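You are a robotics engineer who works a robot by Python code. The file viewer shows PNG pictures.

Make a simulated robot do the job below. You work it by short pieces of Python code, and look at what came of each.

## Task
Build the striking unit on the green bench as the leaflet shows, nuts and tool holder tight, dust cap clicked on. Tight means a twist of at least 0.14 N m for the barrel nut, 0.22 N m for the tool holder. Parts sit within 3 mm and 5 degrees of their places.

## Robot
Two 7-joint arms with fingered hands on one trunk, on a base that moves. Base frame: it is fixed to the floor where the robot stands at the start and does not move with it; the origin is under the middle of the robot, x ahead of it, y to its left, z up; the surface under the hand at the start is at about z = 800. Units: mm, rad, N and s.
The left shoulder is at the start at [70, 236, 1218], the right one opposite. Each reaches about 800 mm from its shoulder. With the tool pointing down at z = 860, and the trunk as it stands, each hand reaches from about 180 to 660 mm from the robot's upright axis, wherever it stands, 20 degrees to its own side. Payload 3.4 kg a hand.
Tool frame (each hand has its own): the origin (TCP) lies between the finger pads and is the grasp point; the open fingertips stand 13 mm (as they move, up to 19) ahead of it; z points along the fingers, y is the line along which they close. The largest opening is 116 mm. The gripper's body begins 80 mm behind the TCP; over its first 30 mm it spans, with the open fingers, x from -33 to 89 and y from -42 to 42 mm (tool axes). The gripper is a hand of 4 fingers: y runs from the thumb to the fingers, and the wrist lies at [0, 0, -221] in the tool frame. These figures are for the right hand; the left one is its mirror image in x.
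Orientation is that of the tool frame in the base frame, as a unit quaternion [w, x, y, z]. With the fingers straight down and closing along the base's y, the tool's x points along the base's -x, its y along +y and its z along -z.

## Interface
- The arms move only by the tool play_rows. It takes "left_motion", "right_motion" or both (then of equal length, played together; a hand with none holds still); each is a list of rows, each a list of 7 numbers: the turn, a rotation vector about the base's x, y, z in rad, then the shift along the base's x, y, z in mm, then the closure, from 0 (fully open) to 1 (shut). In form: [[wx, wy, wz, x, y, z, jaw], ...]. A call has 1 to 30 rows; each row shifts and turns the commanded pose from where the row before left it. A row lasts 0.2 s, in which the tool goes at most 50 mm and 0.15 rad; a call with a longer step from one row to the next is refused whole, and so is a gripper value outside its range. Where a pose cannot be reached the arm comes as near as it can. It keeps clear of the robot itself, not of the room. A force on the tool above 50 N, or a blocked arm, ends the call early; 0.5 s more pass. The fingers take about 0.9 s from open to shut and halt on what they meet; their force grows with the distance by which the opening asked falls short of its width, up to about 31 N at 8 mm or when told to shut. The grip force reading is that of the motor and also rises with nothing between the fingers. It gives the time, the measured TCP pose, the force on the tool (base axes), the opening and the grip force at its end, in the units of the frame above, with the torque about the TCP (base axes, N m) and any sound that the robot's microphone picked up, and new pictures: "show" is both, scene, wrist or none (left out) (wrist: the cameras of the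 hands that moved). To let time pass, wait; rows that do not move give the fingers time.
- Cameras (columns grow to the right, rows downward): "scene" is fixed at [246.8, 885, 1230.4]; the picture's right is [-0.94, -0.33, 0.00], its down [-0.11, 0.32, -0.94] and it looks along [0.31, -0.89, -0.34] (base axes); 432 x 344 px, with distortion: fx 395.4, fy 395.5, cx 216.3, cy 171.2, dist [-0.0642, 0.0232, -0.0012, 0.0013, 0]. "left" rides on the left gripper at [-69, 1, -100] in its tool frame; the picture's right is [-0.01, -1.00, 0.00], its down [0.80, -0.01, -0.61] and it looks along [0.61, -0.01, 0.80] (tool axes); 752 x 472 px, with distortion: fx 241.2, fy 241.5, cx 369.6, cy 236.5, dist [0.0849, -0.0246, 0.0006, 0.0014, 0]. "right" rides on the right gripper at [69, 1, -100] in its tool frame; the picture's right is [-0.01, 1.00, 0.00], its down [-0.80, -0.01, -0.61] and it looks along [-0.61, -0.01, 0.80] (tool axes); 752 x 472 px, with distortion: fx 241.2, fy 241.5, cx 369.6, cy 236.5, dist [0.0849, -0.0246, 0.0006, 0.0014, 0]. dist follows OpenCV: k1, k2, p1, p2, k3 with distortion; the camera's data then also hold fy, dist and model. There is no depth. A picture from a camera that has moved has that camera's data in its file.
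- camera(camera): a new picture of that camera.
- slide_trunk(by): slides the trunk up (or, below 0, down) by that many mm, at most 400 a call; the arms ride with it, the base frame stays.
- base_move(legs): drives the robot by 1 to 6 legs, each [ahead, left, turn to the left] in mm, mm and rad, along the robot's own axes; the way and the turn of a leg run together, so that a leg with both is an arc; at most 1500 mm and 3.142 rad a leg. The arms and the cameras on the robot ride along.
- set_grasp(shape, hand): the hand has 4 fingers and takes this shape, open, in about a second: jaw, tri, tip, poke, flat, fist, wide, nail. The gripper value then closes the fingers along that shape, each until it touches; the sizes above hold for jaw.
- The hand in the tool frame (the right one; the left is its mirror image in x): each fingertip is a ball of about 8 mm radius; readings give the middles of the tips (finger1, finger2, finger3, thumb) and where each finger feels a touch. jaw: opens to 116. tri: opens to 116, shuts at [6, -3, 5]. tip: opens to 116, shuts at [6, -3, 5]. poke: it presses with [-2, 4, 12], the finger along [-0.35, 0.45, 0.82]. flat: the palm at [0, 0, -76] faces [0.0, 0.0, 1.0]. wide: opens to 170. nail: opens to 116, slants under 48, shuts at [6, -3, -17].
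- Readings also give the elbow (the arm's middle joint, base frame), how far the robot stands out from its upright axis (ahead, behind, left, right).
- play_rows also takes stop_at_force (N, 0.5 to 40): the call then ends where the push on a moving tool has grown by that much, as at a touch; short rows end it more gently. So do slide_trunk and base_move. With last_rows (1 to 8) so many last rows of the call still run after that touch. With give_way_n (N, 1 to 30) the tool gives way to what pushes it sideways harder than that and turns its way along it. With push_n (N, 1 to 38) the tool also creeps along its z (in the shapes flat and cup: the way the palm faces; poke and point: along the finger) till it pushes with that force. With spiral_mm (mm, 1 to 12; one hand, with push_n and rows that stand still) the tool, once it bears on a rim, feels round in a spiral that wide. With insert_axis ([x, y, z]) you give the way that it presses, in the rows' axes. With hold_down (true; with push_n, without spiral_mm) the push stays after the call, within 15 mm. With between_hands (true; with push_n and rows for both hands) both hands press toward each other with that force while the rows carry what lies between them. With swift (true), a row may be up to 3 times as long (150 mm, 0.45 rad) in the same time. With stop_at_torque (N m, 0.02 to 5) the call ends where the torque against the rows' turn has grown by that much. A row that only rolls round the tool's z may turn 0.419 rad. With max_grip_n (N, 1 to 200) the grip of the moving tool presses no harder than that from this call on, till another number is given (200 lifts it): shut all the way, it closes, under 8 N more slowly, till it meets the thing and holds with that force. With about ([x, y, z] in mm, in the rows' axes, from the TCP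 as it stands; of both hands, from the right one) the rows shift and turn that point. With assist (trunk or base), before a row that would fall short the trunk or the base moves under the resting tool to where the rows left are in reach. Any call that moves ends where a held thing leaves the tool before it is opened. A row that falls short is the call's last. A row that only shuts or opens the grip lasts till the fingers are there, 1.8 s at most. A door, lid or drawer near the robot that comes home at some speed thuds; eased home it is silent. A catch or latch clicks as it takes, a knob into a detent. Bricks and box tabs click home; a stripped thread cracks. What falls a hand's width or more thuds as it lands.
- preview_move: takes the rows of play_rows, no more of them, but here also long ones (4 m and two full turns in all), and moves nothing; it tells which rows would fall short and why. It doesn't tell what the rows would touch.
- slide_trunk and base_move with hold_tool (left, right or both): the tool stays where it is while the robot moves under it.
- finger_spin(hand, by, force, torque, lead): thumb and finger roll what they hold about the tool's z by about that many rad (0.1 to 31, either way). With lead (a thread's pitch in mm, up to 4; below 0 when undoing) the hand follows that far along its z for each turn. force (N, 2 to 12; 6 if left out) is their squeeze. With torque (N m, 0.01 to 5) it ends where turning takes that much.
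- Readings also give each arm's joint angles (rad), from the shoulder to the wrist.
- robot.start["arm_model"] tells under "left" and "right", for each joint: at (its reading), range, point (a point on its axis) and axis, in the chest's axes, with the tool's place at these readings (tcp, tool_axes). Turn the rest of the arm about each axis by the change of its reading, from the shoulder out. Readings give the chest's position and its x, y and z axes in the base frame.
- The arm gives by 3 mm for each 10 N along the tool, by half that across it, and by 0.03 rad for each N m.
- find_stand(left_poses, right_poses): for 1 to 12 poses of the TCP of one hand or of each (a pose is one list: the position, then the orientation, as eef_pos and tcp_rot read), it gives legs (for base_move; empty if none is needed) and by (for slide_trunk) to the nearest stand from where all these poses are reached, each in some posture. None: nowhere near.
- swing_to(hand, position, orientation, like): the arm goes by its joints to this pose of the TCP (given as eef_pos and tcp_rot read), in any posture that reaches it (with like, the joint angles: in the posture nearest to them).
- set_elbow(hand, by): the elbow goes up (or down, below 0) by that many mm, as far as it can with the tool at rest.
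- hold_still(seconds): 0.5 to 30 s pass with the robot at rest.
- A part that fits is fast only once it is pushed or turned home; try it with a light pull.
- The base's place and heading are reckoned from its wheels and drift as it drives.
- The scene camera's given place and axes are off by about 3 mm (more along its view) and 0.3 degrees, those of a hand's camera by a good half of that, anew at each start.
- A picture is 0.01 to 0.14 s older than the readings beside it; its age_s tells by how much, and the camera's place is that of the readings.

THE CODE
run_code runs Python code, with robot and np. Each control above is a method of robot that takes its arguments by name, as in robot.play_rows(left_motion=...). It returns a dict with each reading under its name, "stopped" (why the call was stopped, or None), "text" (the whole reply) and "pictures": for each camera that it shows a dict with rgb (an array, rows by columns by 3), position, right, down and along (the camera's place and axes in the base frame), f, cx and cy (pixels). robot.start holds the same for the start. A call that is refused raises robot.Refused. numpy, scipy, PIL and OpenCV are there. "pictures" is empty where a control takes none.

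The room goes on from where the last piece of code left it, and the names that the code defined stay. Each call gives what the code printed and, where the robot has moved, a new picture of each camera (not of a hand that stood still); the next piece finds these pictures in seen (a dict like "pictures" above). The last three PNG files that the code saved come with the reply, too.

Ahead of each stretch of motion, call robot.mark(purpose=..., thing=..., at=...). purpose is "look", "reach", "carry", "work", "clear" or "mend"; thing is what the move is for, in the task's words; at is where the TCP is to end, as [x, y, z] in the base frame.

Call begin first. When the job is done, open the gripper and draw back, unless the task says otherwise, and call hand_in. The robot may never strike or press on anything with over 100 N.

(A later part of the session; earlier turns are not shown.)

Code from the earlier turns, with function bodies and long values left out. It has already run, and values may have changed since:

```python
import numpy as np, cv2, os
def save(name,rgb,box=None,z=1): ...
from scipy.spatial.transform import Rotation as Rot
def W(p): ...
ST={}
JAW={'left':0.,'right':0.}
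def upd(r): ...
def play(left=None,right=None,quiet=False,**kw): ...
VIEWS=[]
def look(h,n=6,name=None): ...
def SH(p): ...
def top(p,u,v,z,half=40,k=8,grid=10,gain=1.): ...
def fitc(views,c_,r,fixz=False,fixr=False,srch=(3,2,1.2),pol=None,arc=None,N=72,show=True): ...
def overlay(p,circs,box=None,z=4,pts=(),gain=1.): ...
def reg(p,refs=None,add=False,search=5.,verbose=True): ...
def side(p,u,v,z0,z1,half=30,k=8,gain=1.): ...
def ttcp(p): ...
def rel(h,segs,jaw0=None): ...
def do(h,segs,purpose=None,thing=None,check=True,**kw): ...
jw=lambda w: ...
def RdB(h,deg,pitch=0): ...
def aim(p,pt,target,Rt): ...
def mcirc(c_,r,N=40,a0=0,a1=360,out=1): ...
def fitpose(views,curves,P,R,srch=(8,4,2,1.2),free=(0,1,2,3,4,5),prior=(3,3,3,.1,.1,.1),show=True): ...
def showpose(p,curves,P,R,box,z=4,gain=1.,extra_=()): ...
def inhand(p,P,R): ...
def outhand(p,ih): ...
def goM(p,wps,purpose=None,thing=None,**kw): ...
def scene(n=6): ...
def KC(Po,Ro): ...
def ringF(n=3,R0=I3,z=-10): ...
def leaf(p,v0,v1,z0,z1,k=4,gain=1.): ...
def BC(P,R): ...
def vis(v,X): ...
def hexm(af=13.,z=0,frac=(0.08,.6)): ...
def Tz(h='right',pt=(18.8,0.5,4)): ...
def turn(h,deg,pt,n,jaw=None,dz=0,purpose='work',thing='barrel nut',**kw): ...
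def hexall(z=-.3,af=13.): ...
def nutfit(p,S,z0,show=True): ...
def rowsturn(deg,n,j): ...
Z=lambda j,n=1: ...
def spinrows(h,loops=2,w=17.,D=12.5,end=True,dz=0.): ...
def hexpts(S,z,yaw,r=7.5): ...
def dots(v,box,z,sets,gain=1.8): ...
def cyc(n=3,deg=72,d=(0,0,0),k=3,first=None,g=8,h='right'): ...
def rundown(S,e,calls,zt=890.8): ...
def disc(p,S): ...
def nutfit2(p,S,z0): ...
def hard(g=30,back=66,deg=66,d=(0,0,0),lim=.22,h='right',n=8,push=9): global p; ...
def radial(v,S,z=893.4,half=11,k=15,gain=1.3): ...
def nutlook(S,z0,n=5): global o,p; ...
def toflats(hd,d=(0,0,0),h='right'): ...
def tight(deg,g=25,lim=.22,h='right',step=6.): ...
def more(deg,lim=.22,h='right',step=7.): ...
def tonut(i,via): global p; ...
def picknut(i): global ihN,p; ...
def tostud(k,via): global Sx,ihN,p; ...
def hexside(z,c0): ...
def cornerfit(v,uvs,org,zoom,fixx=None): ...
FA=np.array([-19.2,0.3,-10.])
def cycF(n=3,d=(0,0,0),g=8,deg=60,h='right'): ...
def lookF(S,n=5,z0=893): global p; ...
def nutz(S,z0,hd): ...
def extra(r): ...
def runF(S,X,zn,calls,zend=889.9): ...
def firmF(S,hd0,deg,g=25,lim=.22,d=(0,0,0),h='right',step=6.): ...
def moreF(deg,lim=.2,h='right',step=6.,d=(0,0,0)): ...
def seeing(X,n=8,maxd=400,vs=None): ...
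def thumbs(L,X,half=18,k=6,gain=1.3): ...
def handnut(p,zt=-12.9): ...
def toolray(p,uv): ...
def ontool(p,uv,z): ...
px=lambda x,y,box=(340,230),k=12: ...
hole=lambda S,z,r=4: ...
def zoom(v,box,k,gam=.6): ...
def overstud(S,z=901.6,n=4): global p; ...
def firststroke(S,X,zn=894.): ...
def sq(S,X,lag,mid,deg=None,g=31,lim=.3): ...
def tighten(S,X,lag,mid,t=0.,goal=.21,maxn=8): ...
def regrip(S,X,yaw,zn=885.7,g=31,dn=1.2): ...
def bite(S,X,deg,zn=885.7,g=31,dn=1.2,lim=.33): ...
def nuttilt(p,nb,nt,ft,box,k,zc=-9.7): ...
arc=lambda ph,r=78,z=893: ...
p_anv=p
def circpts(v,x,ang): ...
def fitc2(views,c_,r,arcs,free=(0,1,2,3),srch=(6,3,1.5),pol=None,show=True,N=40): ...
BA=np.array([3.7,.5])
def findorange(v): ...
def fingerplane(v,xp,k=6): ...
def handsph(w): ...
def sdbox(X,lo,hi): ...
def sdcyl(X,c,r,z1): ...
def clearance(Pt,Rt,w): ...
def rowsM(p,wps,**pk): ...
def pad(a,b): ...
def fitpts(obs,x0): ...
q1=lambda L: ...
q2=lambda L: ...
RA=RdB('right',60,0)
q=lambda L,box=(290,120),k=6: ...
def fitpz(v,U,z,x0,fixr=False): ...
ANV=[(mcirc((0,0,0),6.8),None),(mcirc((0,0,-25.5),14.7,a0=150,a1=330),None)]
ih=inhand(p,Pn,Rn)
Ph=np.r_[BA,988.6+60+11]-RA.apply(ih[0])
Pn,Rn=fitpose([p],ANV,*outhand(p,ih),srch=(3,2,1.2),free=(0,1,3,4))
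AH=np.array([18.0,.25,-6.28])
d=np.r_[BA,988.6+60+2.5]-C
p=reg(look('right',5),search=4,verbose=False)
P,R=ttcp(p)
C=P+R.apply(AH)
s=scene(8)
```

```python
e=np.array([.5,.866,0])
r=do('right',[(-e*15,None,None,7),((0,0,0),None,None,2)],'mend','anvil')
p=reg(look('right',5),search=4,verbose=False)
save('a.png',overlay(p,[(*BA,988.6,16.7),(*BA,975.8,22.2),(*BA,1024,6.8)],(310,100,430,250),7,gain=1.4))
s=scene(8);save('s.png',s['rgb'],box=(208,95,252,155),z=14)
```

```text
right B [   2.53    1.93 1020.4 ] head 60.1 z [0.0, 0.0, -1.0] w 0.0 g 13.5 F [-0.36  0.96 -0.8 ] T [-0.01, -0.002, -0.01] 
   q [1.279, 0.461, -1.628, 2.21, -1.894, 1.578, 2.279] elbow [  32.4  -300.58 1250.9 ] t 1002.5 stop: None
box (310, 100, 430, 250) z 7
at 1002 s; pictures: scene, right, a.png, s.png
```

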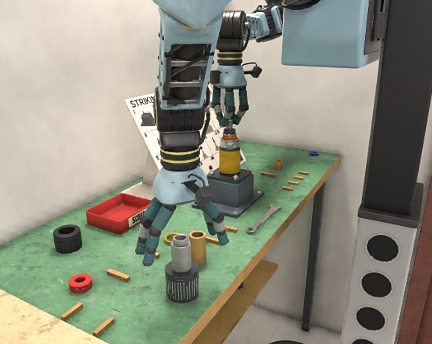

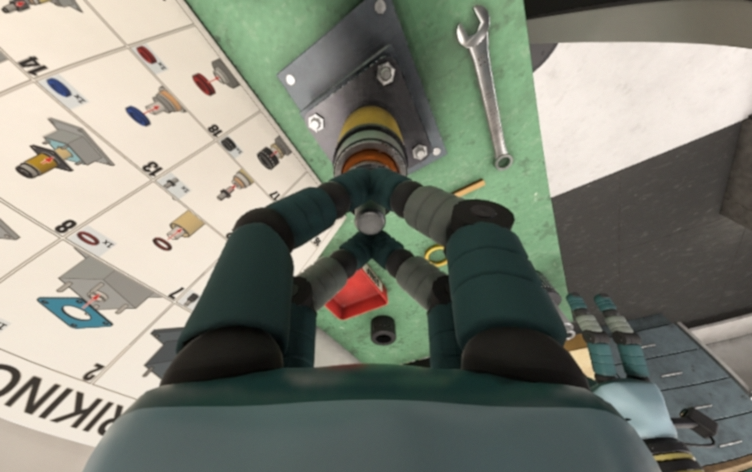

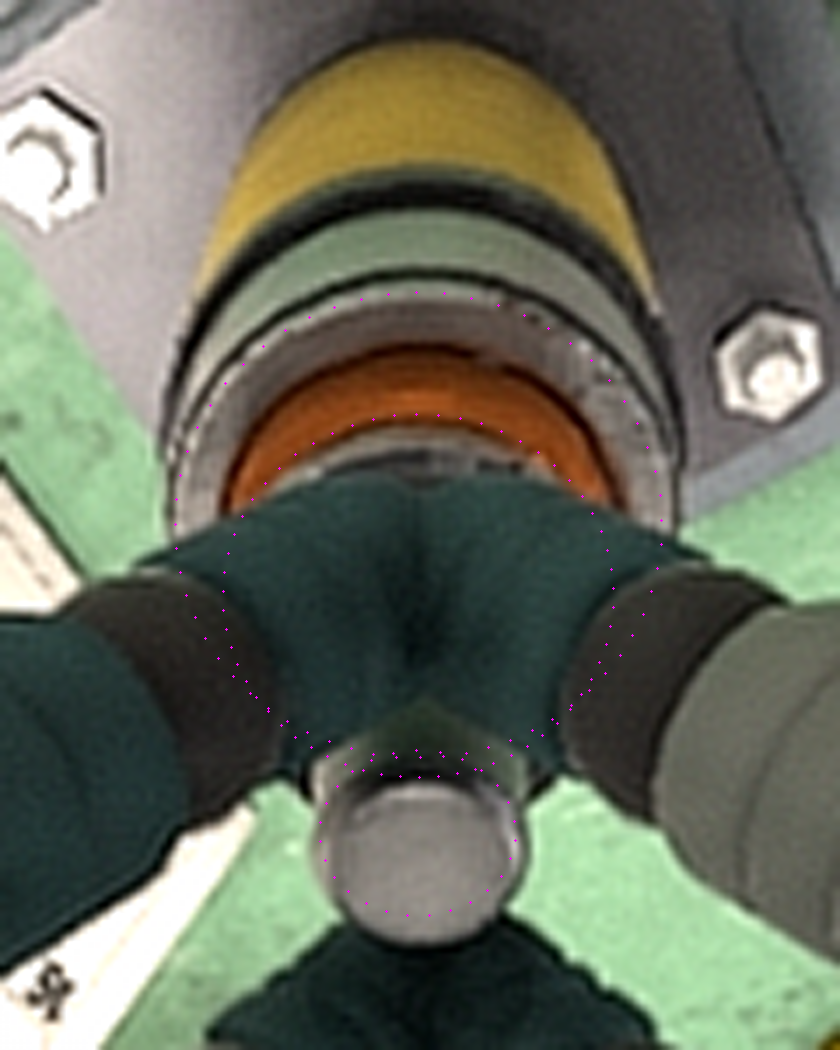

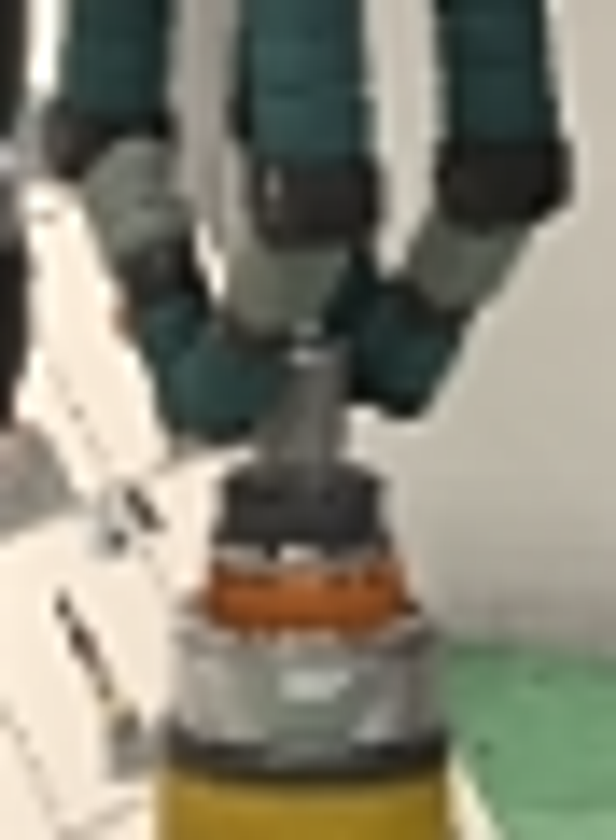

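```python
r=do('right',[((0,0,2),None,jw(25),2),((-2,-6,26),None,jw(44),3)],'clear','anvil')
p=reg(look('right',8),search=4);P,R=ttcp(p);print(P)
xt=fitc([p],np.r_[BA+[.4,.7],1024],7.9,srch=(2,1.2),fixz=True,arc=(0,70))
save('a.png',overlay(p,[(*BA,988.6,16.7),(*BA,975.8,22.2),(*BA,1024,6.8),(*BA,998.6,14.5)],(310,90,430,240),7,gain=1.4))
s=scene(8);save('s.png',side(s,*BA,945,1035,half=35,k=9))
```

```text
right B [   2.08   -5.34 1045.5 ] head 60.1 z [0.002, 0.001, -1.0] w 43.6 g 0.0 F [ 1.3 -0.5  0.3] T [-0.033, 0.015, -0.01] 
   q [1.318, 0.487, -1.571, 2.258, -1.822, 1.62, 2.29] elbow [  31.12 -307.67 1262.9 ] t 1004.8 stop: None
right295 reg n 854 corr [ 1.87 -0.36 -0.42] [-0.03 -1.15 -0.32] med 0.35
[   4.15   -2.24 1047.33]
c [   4.57    3.04 1024.  ] dia 13.80 n 72 med 0.14
box (310, 90, 430, 240) z 7
at 1005 s; pictures: scene, right, a.png, s.png
```

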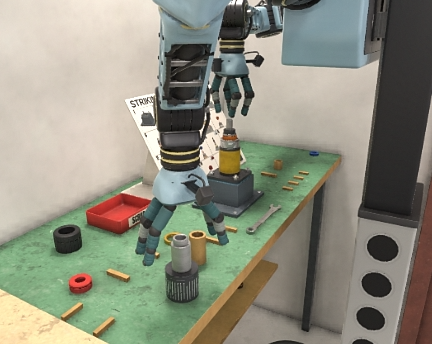

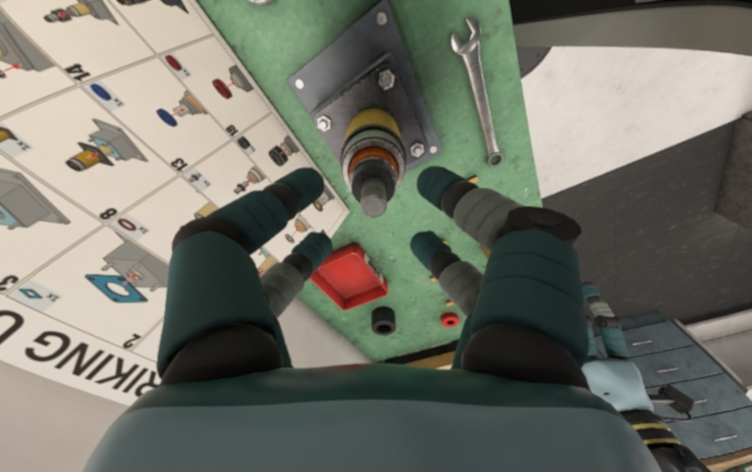

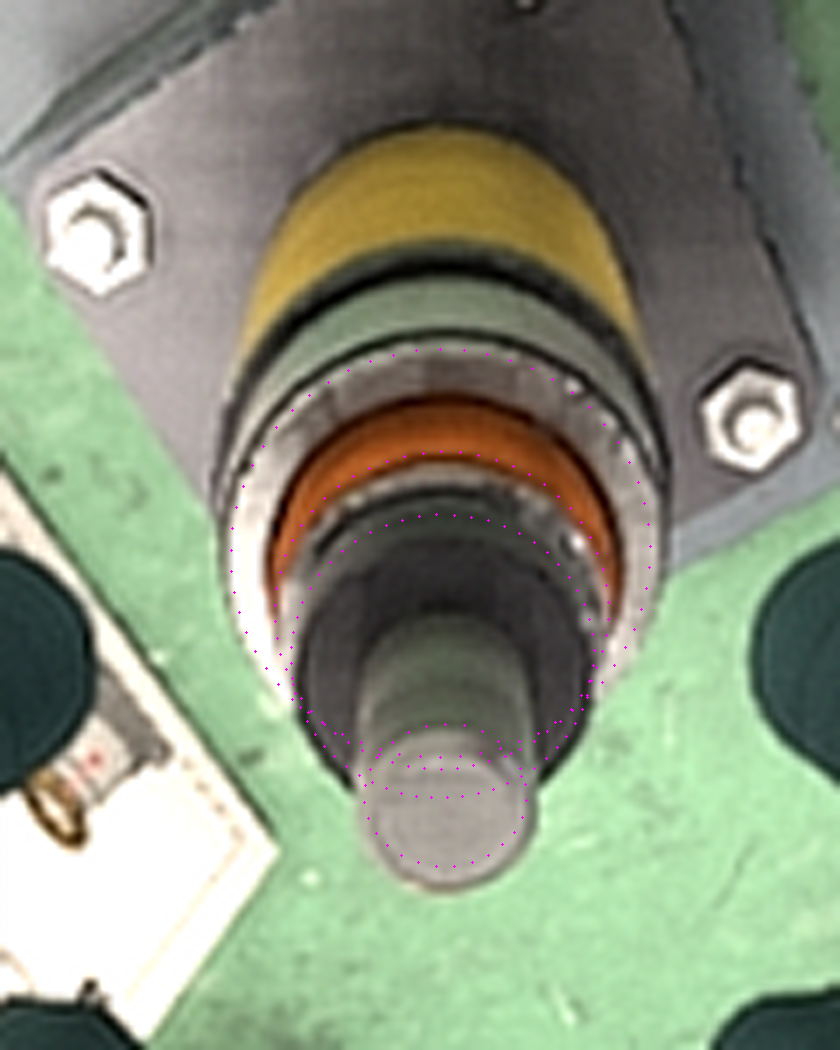

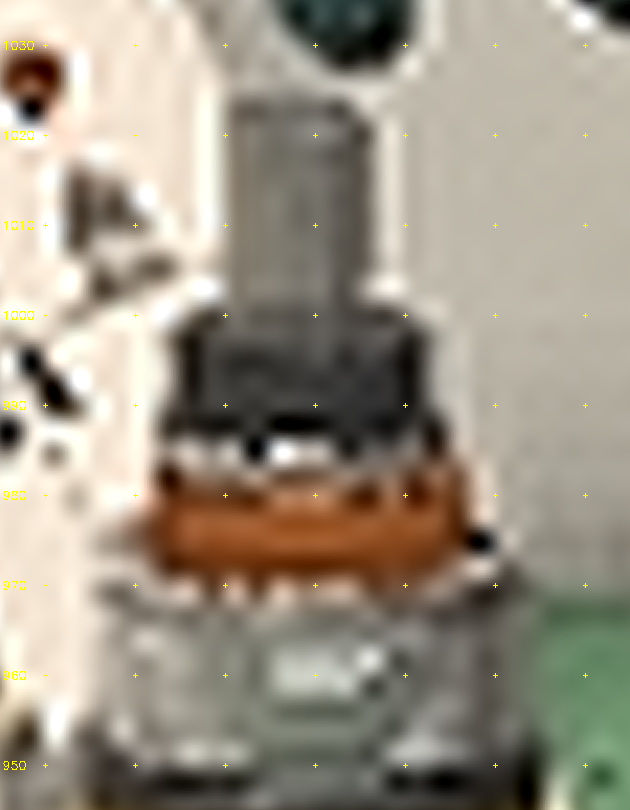

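```python
VD={v['name']:v for v in VIEWS if 'name' in v}
L=seeing(np.r_[-77,-529,812],14,maxd=520);print([l[:3] for l in L]);save('a.png',thumbs(L[:10],(-77,-529,812),half=30,k=4))
save('b.png',np.hstack([top(p_anv,-77,-520,803,half=100,k=3,grid=20),top(VD['right93'],-77,-520,803,half=100,k=3,grid=20)]))
```

```text
[(183, 'right56', [232, 223]), (193, 'right57', [242, 210]), (220, 'R55', [259, 188]), (298, 'right95', [528, 21]), (302, 'right216', [633, 225]), (302, 'right217', [643, 226]), (334, 'right252', [328, 317]), (334, 'right264', [328, 317])]
at 1005 s; pictures: a.png, b.png
```

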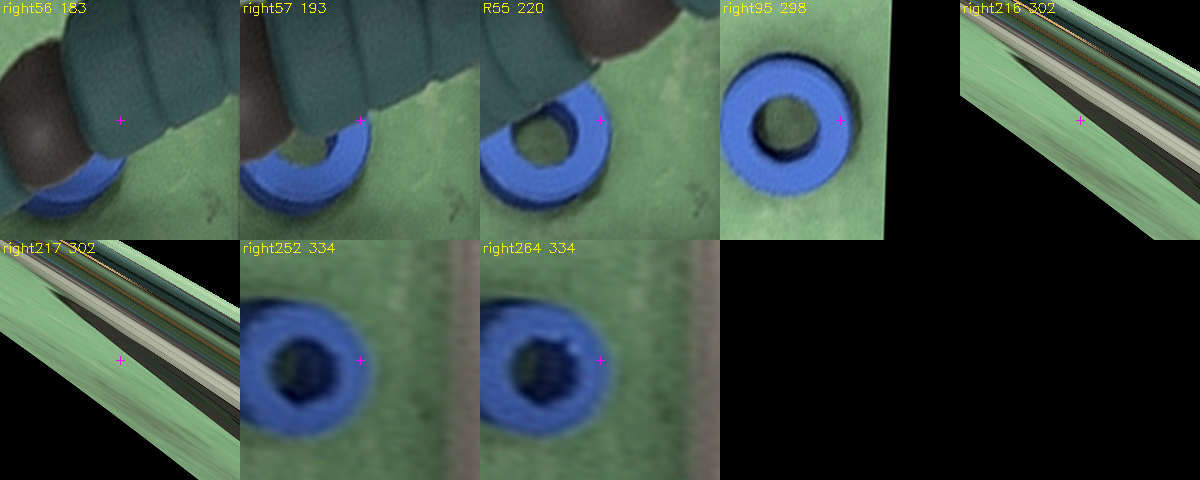

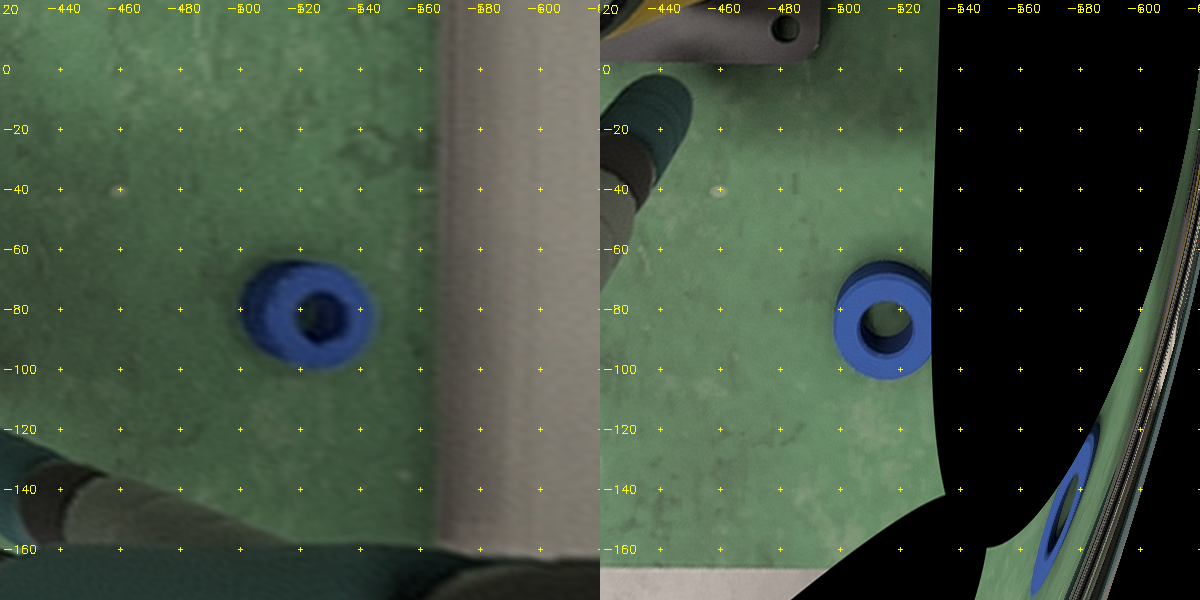

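```python
BR=fitc([VD['right95'],VD['right252'],VD['right264']],[-79.5,-515,811.5],8.6,srch=(2,1.5,1.2));print(BR)
BR=np.array([BR[0],BR[1],811.5]);RB_=RdB('right',252,-2)
robot.mark(purpose='reach',thing='blue ring',at=W(np.r_[BR[:2],820]).tolist())
upd(robot.set_grasp(shape='nail',hand='right'));JAW['right']=0
p=reg(look('right',3),search=4,verbose=False);P,R=ttcp(p)
Ph=np.r_[BR[:2]+[2,6],835]-RB_.apply(FA)
rows=rowsM(p,[([14,-100,1045],RdB('right',90,0),jw(80)),([12,-230,985],RdB('right',140,0),jw(41)),([-35,-390,905],RdB('right',205,-1)),(Ph+[6,18,22],RdB('right',245,-2)),(Ph,RB_)],step=40,rstep=.19,smooth=20)
t=robot.preview_move(right_motion=rows)['text'];print(len(rows),t[:200])
if 'every row' in t:
    r=play(right=rows,swift=True)
    p=reg(look('right',6),search=8,add=True);P,R=ttcp(p);print('nails',P+R.apply(FA))
    x=fitc([p,VD['right95']],BR,8.6,srch=(3,1.5,1.2));x2=fitc([p],x[:3],17,srch=(2,1.2),fixz=True,arc=(0,90))
    save('a.png',overlay(p,[tuple(x),tuple(x2),(x2[0],x2[1],803,x2[3])],(300,180,440,310),7,gain=1.4))
```

```text
c [ -79.52 -515.42  811.66] dia 16.88 n 216 med 0.19
[ -79.52 -515.42  811.66    8.44]
19 every row is in reach
right fingertips at the last pose, as now bent (base frame): [[450.0, -521.0, 821.0], [433.0, -555.0, 819.0], [317.0, -496.0, 820.0], [335.0, -462.0, 821.0]]
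right B [ -76.65 -493.52  825.8 ] head -108.0 z [0.009, 0.029, -1.0] w 40.6 g 0.1 F [ 0.89 -0.46  0.3 ] T [0.01, 0.002, -0.01] 
   q [0.932, 1.67, -2.007, 1.7, -1.625, 0.487, -2.798] elbow [-223.06 -478.25 1316.  ] t 1011.0 stop: None
right297 reg n 157 corr [2.24 4.99 0.24] [-0.47 -2.04 -1.9 ] med 0.25
nails [ -79.35 -509.07  836.74]
c [ -79.75 -515.42  811.  ] dia 17.06 n 144 med 0.11
c [ -79.91 -515.28  811.  ] dia 33.69 n 72 med 0.19
box (300, 180, 440, 310) z 7
at 1011 s; pictures: scene, right, a.png
```

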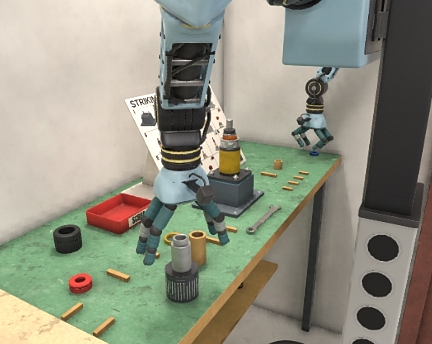

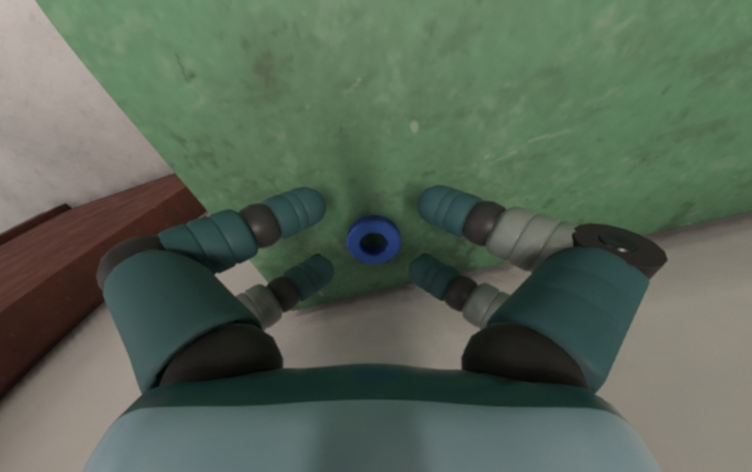

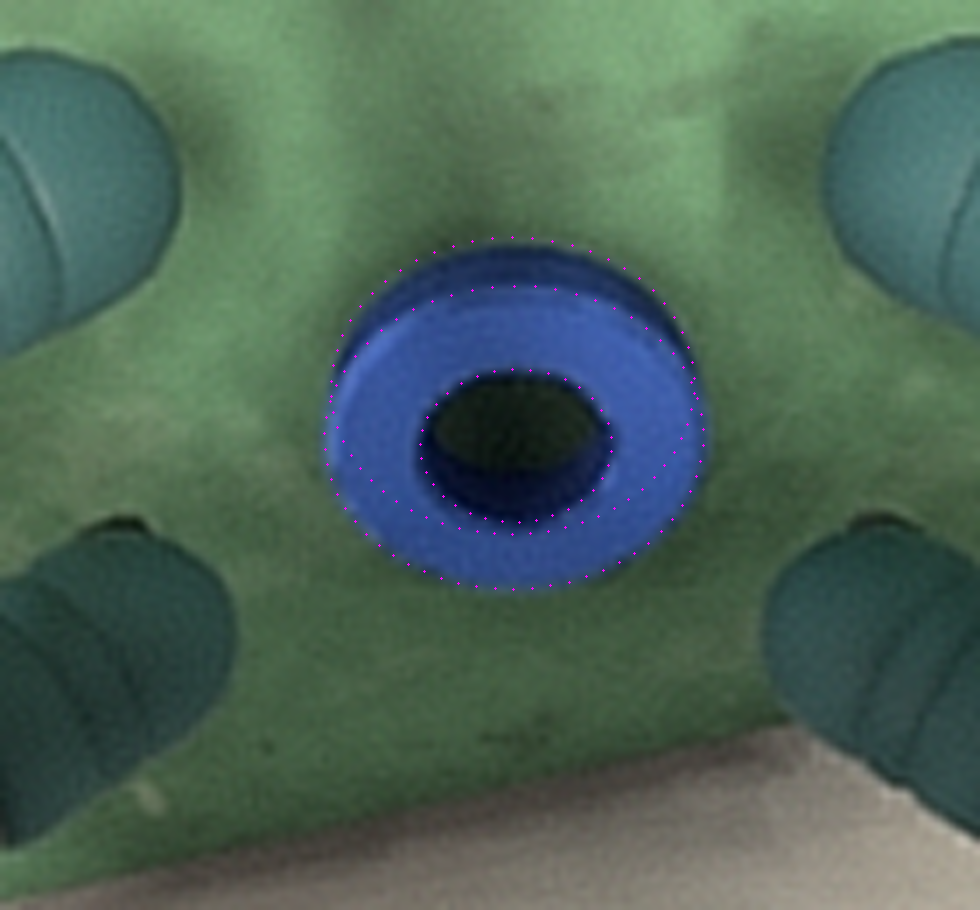

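```python
BR=np.array([-79.8,-515.35,811.]);T_=np.r_[BR[:2],808.0]
d,w=aim(p,FA,T_,RB_);print(d)
r=do('right',[((d[0],d[1],d[2]*.55),w,None,3),((0,0,d[2]*.45),None,None,3),((0,0,0),None,None,1)],'reach','blue ring')
p=reg(look('right',5),search=4,verbose=False);P,R=ttcp(p);X=P+R.apply(FA);x=fitc([p],BR,8.5,srch=(2,1.2),fixz=True);T_[:2]=x[:2];print('nails',X,T_-X)
if np.abs(X-T_).max()>.8:
    r=do('right',[(T_-X,None,None,2),((0,0,0),None,None,1)]);p=reg(look('right',4),search=4,verbose=False);P,R=ttcp(p);X=P+R.apply(FA);print('nails',X,T_-X)
if np.abs(X-T_).max()<1.3:
    r=play(right=Z(1.,9),max_grip_n=8);print(ST['right_fingertips'])
    if ST['right_grasp_force']>6.5:
        r=do('right',[((0,0,10),None,None,3),((0,0,0),None,None,1)],'carry','blue ring');print(ST['right_fingertips'])
    p=reg(look('right',6),search=4);P,R=ttcp(p)
    BLU=[(mcirc((0,0,0),8.5),None),(mcirc((0,0,0),16.8,a0=215,a1=290),None),(mcirc((0,0,-7.3),16.8,a0=25,a1=120),None)]
    Pn,Rn=fitpose([p],BLU,P+R.apply([-19.1,.3,-13]),Rot.identity(),srch=(3,2,1.2),free=(0,1,3,4));print('in hand',inhand(p,Pn,Rn)[0])
    save('a.png',showpose(p,BLU,Pn,Rn,(300,200,440,320),7,gain=1.5))
```

```text
[ -0.48  -6.24 -28.66]
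right B [ -75.99 -498.27  796.4 ] head -108.0 z [0.007, 0.038, -0.999] w 40.6 g 0.1 F [ 0.45  0.98 -0.5 ] T [-0.005, -0.031, -0.01] 
   q [0.89, 1.557, -2.046, 1.566, -1.489, 0.408, -2.894] elbow [-202.01 -480.62 1295.5 ] t 1012.6 stop: None
c [ -79.81 -515.6   811.  ] dia 16.78 n 72 med 0.09
nails [ -78.68 -515.14  807.29] [-1.13 -0.46  0.71]
right B [ -76.19 -499.52  796.4 ] head -107.9 z [0.007, 0.035, -0.999] w 40.6 g 0.0 F [-0.1   0.59 -0.1 ] T [0.007, 0.021, 0.0] 
   q [0.89, 1.56, -2.044, 1.566, -1.485, 0.41, -2.899] elbow [-199.29 -479.88 1294.1 ] t 1013.2 stop: None
nails [ -79.43 -516.01  807.63] [-0.38  0.41  0.37]
right B [ -77.57 -499.13  796.8 ] head -107.9 z [0.007, 0.035, -0.999] w 5.4 g 5.1 F [0.3  0.05 2.5 ] T [-0.01, 0.059, 0.03] 
   q [0.89, 1.562, -2.044, 1.567, -1.489, 0.412, -2.897] elbow [-199.29 -479.88 1294.1 ] t 1020.0 stop: None
  > right_touch: [-, [-20.3, 15.6, -13.2], [-18.1, -15.1, -11.4], -]
[[19.5, 7.2, -17.0], [-18.7, 19.1, -17.5], [-18.7, -18.5, -17.4], [18.6, -4.9, -18.0]]
right300 reg n 152 corr [ 2.7   3.44 -0.31] [-0.32 -2.   -1.32] med 0.25
pose [ -79.88 -515.18  811.47] rot deg [ 0.94 -0.73 -0.01] n 121 med 0.18
in hand [-18.09  -0.22 -12.96]
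box (300, 200, 440, 320) z 7
at 1020 s; pictures: scene, right, a.png
```

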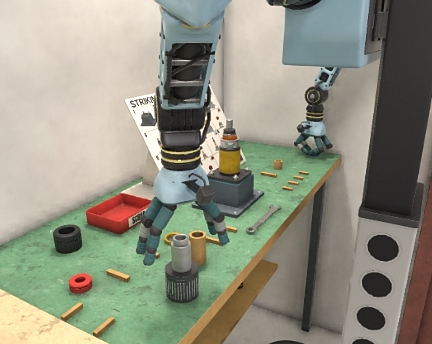

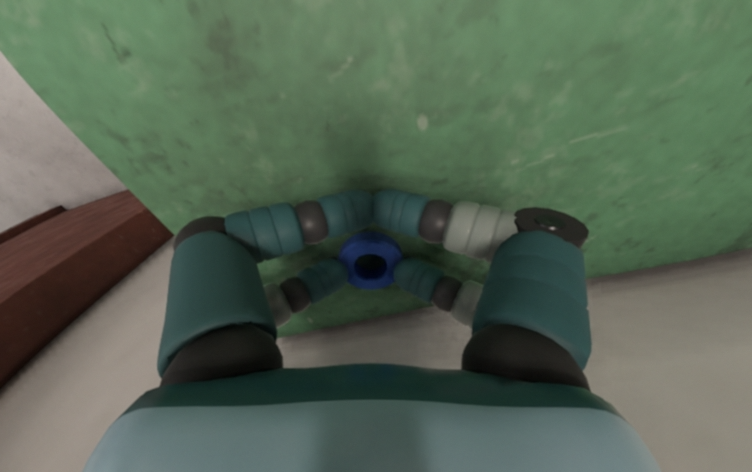

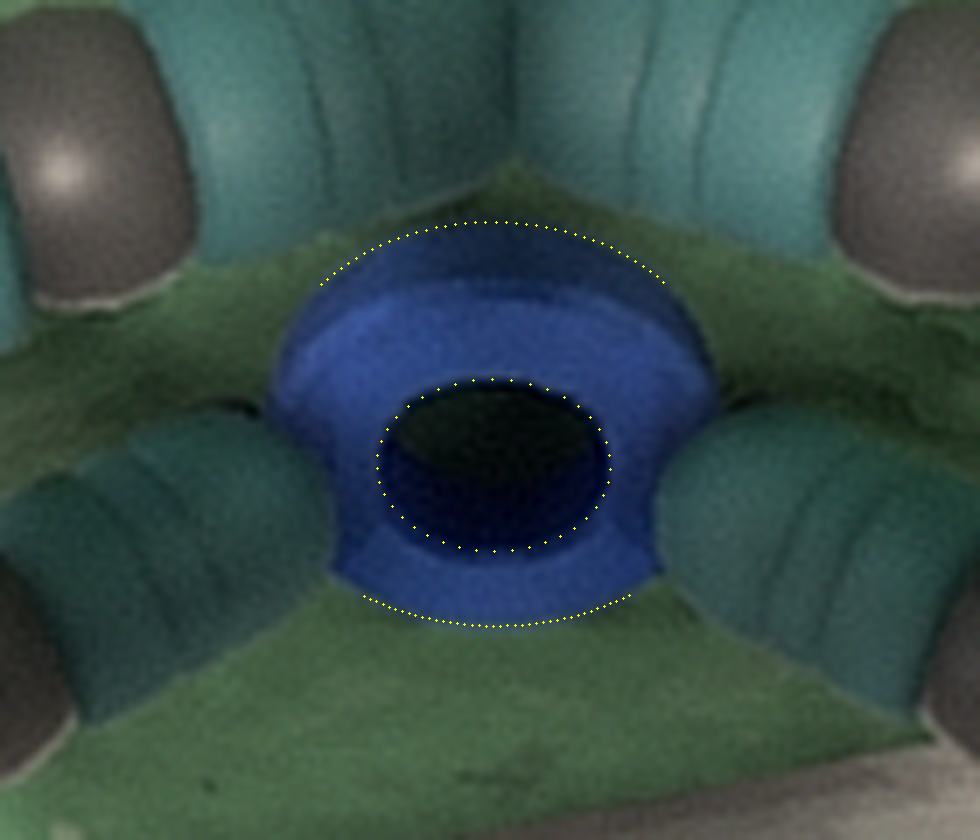

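```python
r=play(right=Z(1.,2)+rel('right',[((0,0,12),None,None,3),((0,0,0),None,None,1)]),max_grip_n=9);print(ST['right_fingertips'])
p=reg(look('right',6),search=4);P,R=ttcp(p)
Pn,Rn=fitpose([p],BLU,P+R.apply([-18.6,.3,-13]),Rot.identity(),srch=(3,2,1.2),free=(0,1,3,4));print('in hand',inhand(p,Pn,Rn)[0])
save('a.png',showpose(p,BLU,Pn,Rn,(300,200,440,320),7,gain=1.5))
```

```text
right B [ -76.3  -498.83  809.3 ] head -108.0 z [0.007, 0.038, -0.999] w 5.9 g 9.0 F [-0.38  0.45  0.2 ] T [0.036, 0.026, -0.01] 
   q [0.902, 1.607, -2.023, 1.613, -1.52, 0.445, -2.882] elbow [-212.4  -480.27 1304.4 ] t 1021.7 stop: None
  > right_touch: [-, [-21.9, 15.4, -10.5], [-16.9, -17.3, -10.2], -]
[[18.7, 7.2, -18.0], [-19.1, 18.1, -18.3], [-18.7, -18.5, -17.4], [19.5, -5.3, -18.4]]
right301 reg n 180 corr [3.04 3.48 0.48] [-0.52 -0.48 -1.44] med 0.24
pose [ -79.84 -514.24  823.24] rot deg [ 1.19 -0.04 -0.  ] n 119 med 0.22
in hand [-17.58  -0.38 -12.96]
box (300, 200, 440, 320) z 7
at 1022 s; pictures: scene, right, a.png
```

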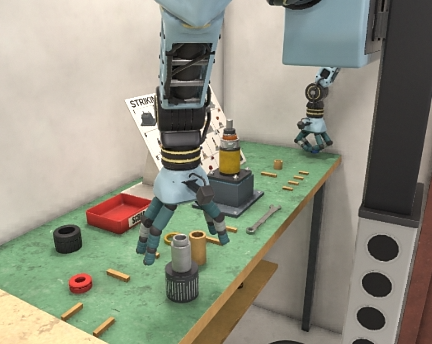

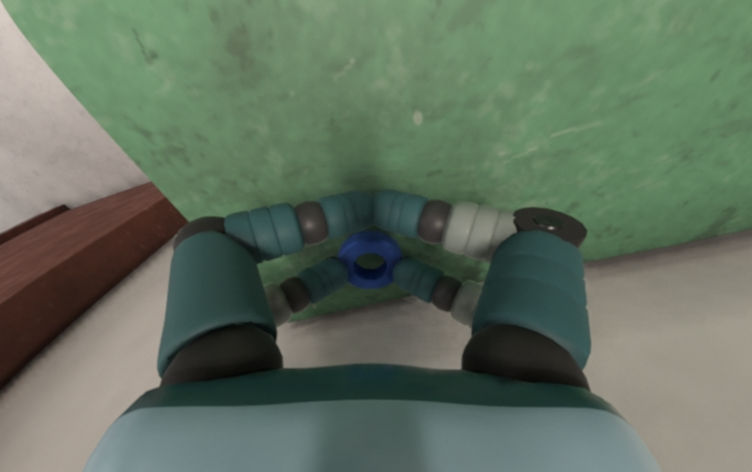

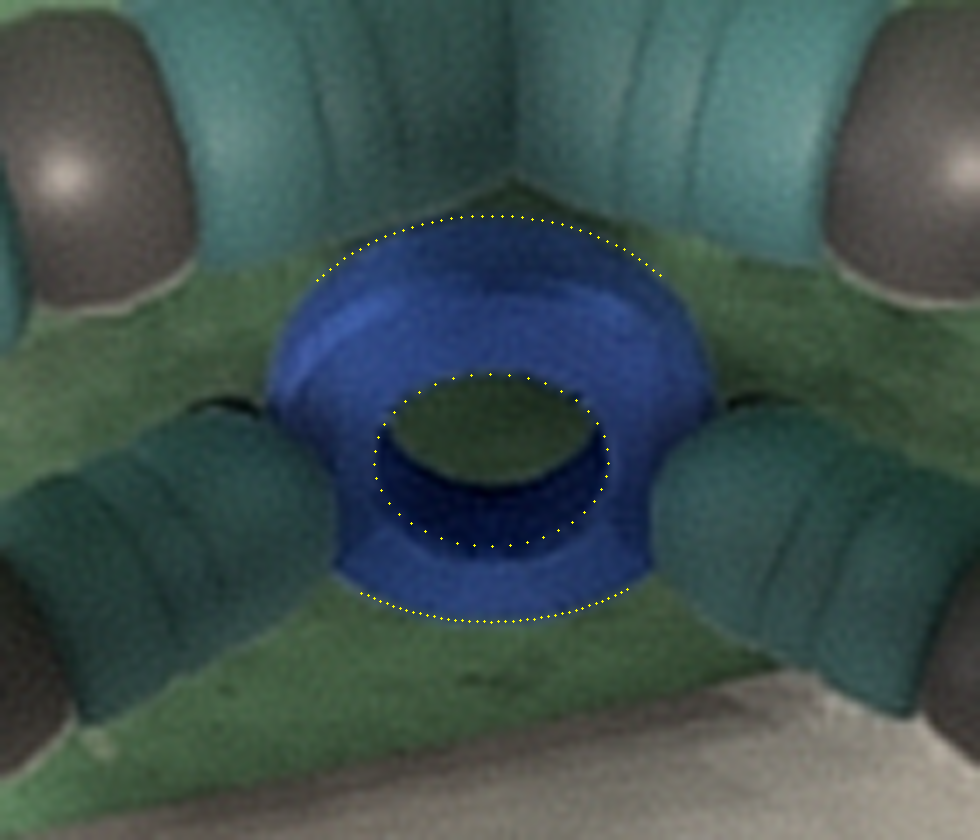

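```python
ih=inhand(p,Pn,Rot.identity());ST_=BA+[.6,1.5]
Ph=np.r_[ST_,1024+8+11]-RB_.apply(ih[0]);print(Ph)
r=goM(p,[(P+[8,30,45],None),([-5,-280,955],None),([18,-110,1030],None),([14,-25,Ph[2]+5],None),(Ph,RB_)],'carry','blue ring',pk=dict(step=24,smooth=20))
p=reg(look('right',6),search=8);P,R=ttcp(p);print(ST['right_fingertips'])
Pn,Rn=fitpose([p],BLU,*outhand(p,ih),srch=(3,2,1.2),free=(0,1,3,4));print('in hand',inhand(p,Pn,Rn)[0])
save('a.png',showpose(p,BLU,Pn,Rn,(300,170,440,310),7,gain=1.4,extra_=[(*ST_,1024,6.8),(*BA,975.8,22.2)]))
s=scene(8);save('s.png',side(s,*BA,965,1065,half=40,k=8))
```

```text
[  10.23   19.02 1030.66]
right B [   6.24   18.43 1028.8 ] head -108.0 z [0.007, 0.038, -0.999] w 5.3 g 9.6 F [-0.18 -0.13 -0.5 ] T [0.002, -0.01, 0.01] 
   q [1.312, 0.433, -1.616, 2.196, -1.866, 1.55, -1.061] elbow [  33.94 -295.67 1254.2 ] t 1028.2 stop: None
  > right_touch: [-, [-22.8, 16.2, -10.1], [-20.6, -17.5, -10.4], -]
right302 reg n 728 corr [ 0.88  3.25 -0.4 ] [-1.62  0.15 -2.08] med 0.37
[[18.7, 5.7, -18.2], [-19.1, 18.1, -18.3], [-18.7, -18.5, -17.4], [19.5, -5.3, -18.4]]
pose [   2.29    0.66 1041.9 ] rot deg [2.75 0.57 0.  ] n 107 med 0.21
in hand [-17.4   -0.05 -12.95]
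box (300, 170, 440, 310) z 7
at 1028 s; pictures: scene, right, a.png, s.png
```

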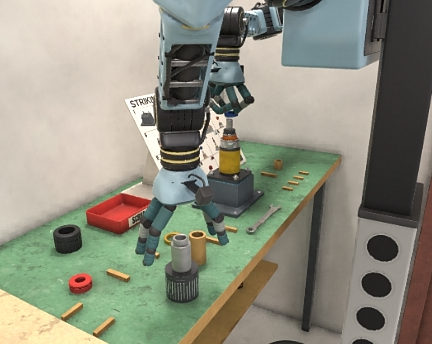

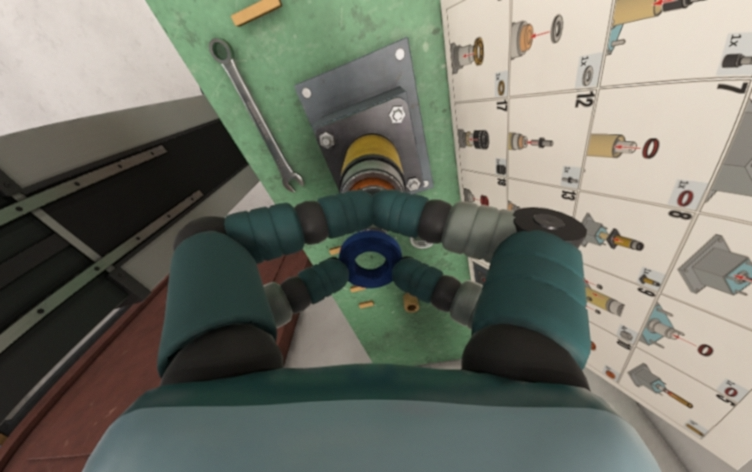

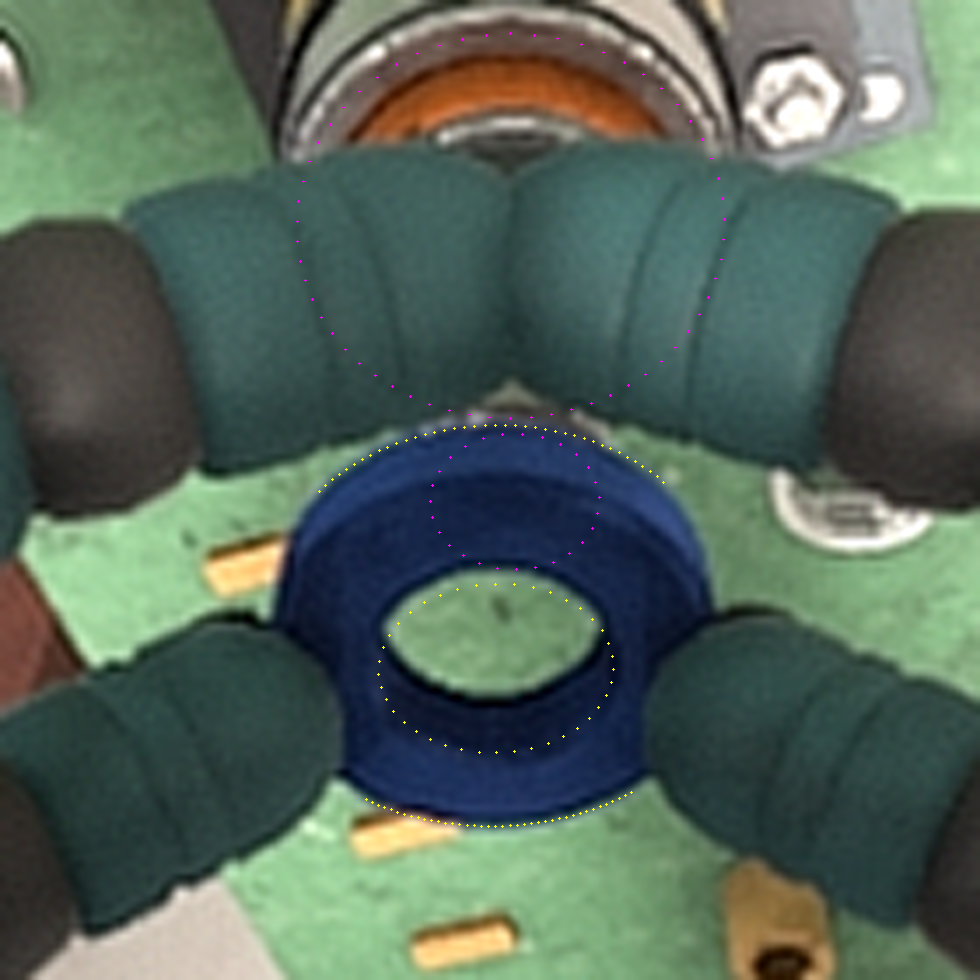

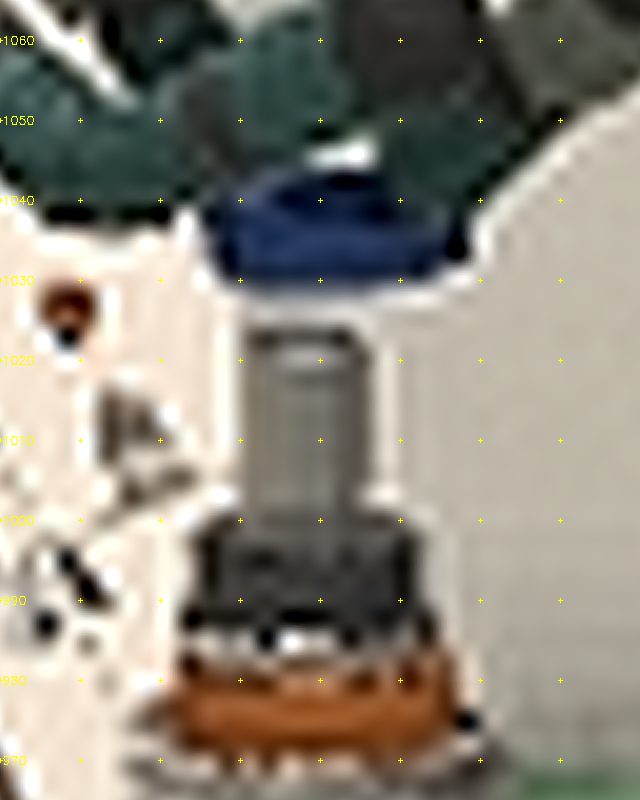

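```python
BLU=[(mcirc((0,0,0),8.5,a0=10,a1=135),None),(mcirc((0,0,-8),8.5,a0=200,a1=305),None),(mcirc((0,0,0),16.8,a0=215,a1=290),None),(mcirc((0,0,-7.3),16.8,a0=25,a1=120),None)]
v=VIEWS[301];Pv,Rv=ttcp(v);P1,R1=fitpose([v],BLU,Pv+Rv.apply([-17.6,-.4,-13]),Rot.identity(),srch=(3,2,1.2),free=(0,1,3,4));print('before',inhand(v,P1,R1)[0])
Pn,Rn=fitpose([p],BLU,Pn,Rot.from_euler('x',-4,degrees=True),srch=(4,3,2,1.2),free=(0,1,3,4));ih=inhand(p,Pn,Rn);print('in hand',ih[0])
save('a.png',showpose(p,BLU,Pn,Rn,(300,170,440,310),7,gain=1.8))
```

```text
pose [ -79.73 -514.18  823.28] rot deg [1.02 0.26 0.  ] n 140 med 0.27
before [-17.49  -0.29 -13.  ]
pose [   2.2     1.05 1041.9 ] rot deg [-4.85  2.57 -0.02] n 138 med 0.17
in hand [-17.06  -0.24 -12.94]
box (300, 170, 440, 310) z 7
at 1028 s; pictures: a.png
```

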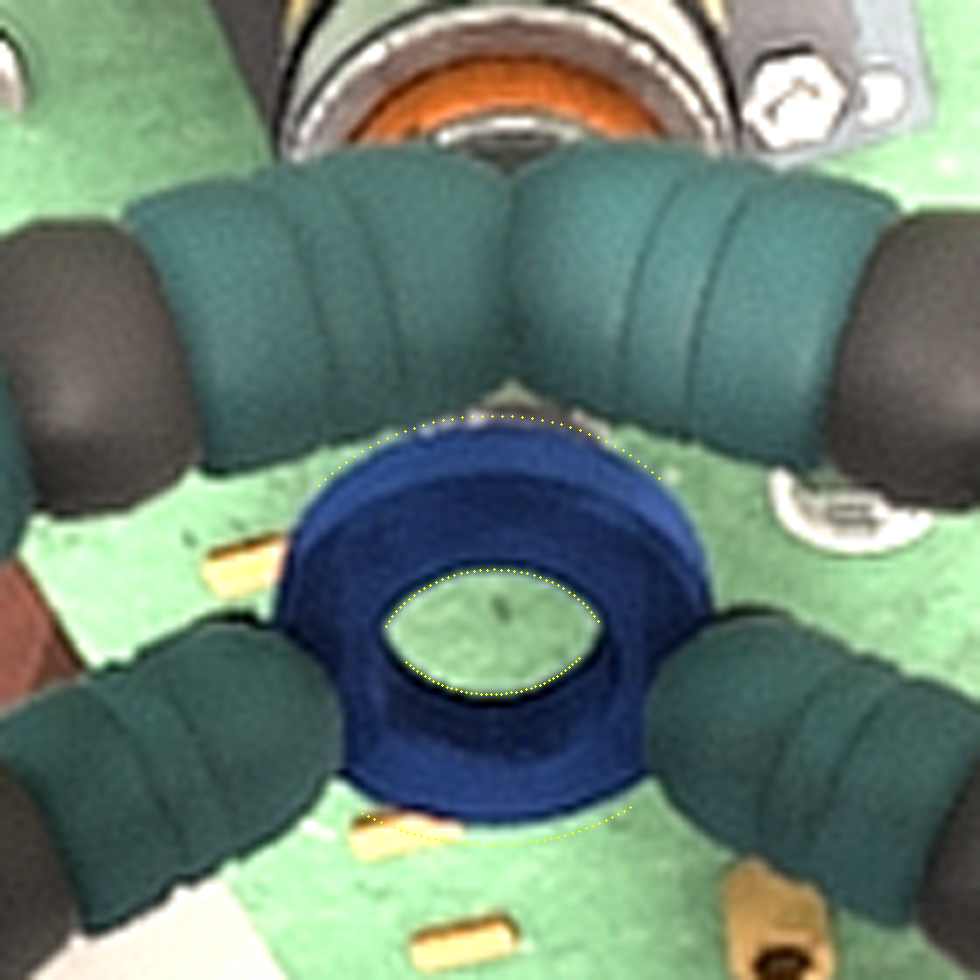

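```python
BH=np.array([-18.4,-.1,-12.0]);ST_=np.array([4.6,2.8]);C=P+R.apply(BH);print(C)
r=do('right',[(np.r_[ST_,1024+8+2.5]-C,None,None,4),((0,0,0),None,None,1)],'carry','blue ring')
p=reg(look('right',6),search=4);P,R=ttcp(p);C=P+R.apply(BH);print(C,'off',ST_-C[:2])
save('a.png',overlay(p,[(*ST_,1024,6.8),(*BA,975.8,22.2),(*C,8.5)],(300,170,440,310),7,gain=1.6))
s=scene(8);save('s.png',side(s,*BA,965,1065,half=40,k=8))
```

```text
[   1.93   -0.24 1040.91]
right B [   9.29   19.63 1021.5 ] head -108.0 z [0.006, 0.036, -0.999] w 5.3 g 9.2 F [-0.31  0.05  0.5 ] T [0.008, 0.011, 0.0] 
   q [1.304, 0.424, -1.627, 2.175, -1.88, 1.539, -1.068] elbow [  34.65 -292.52 1252.9 ] t 1029.3 stop: None
  > right_touch: [-, [-22.8, 15.9, -10.0], [-19.2, -16.6, -9.5], -]
right303 reg n 742 corr [ 0.42  2.69 -0.63] [-2.55  0.15  0.21] med 0.42
[   4.25    2.22 1035.12] off [0.35 0.58]
box (300, 170, 440, 310) z 7
at 1029 s; pictures: scene, right, a.png, s.png
```

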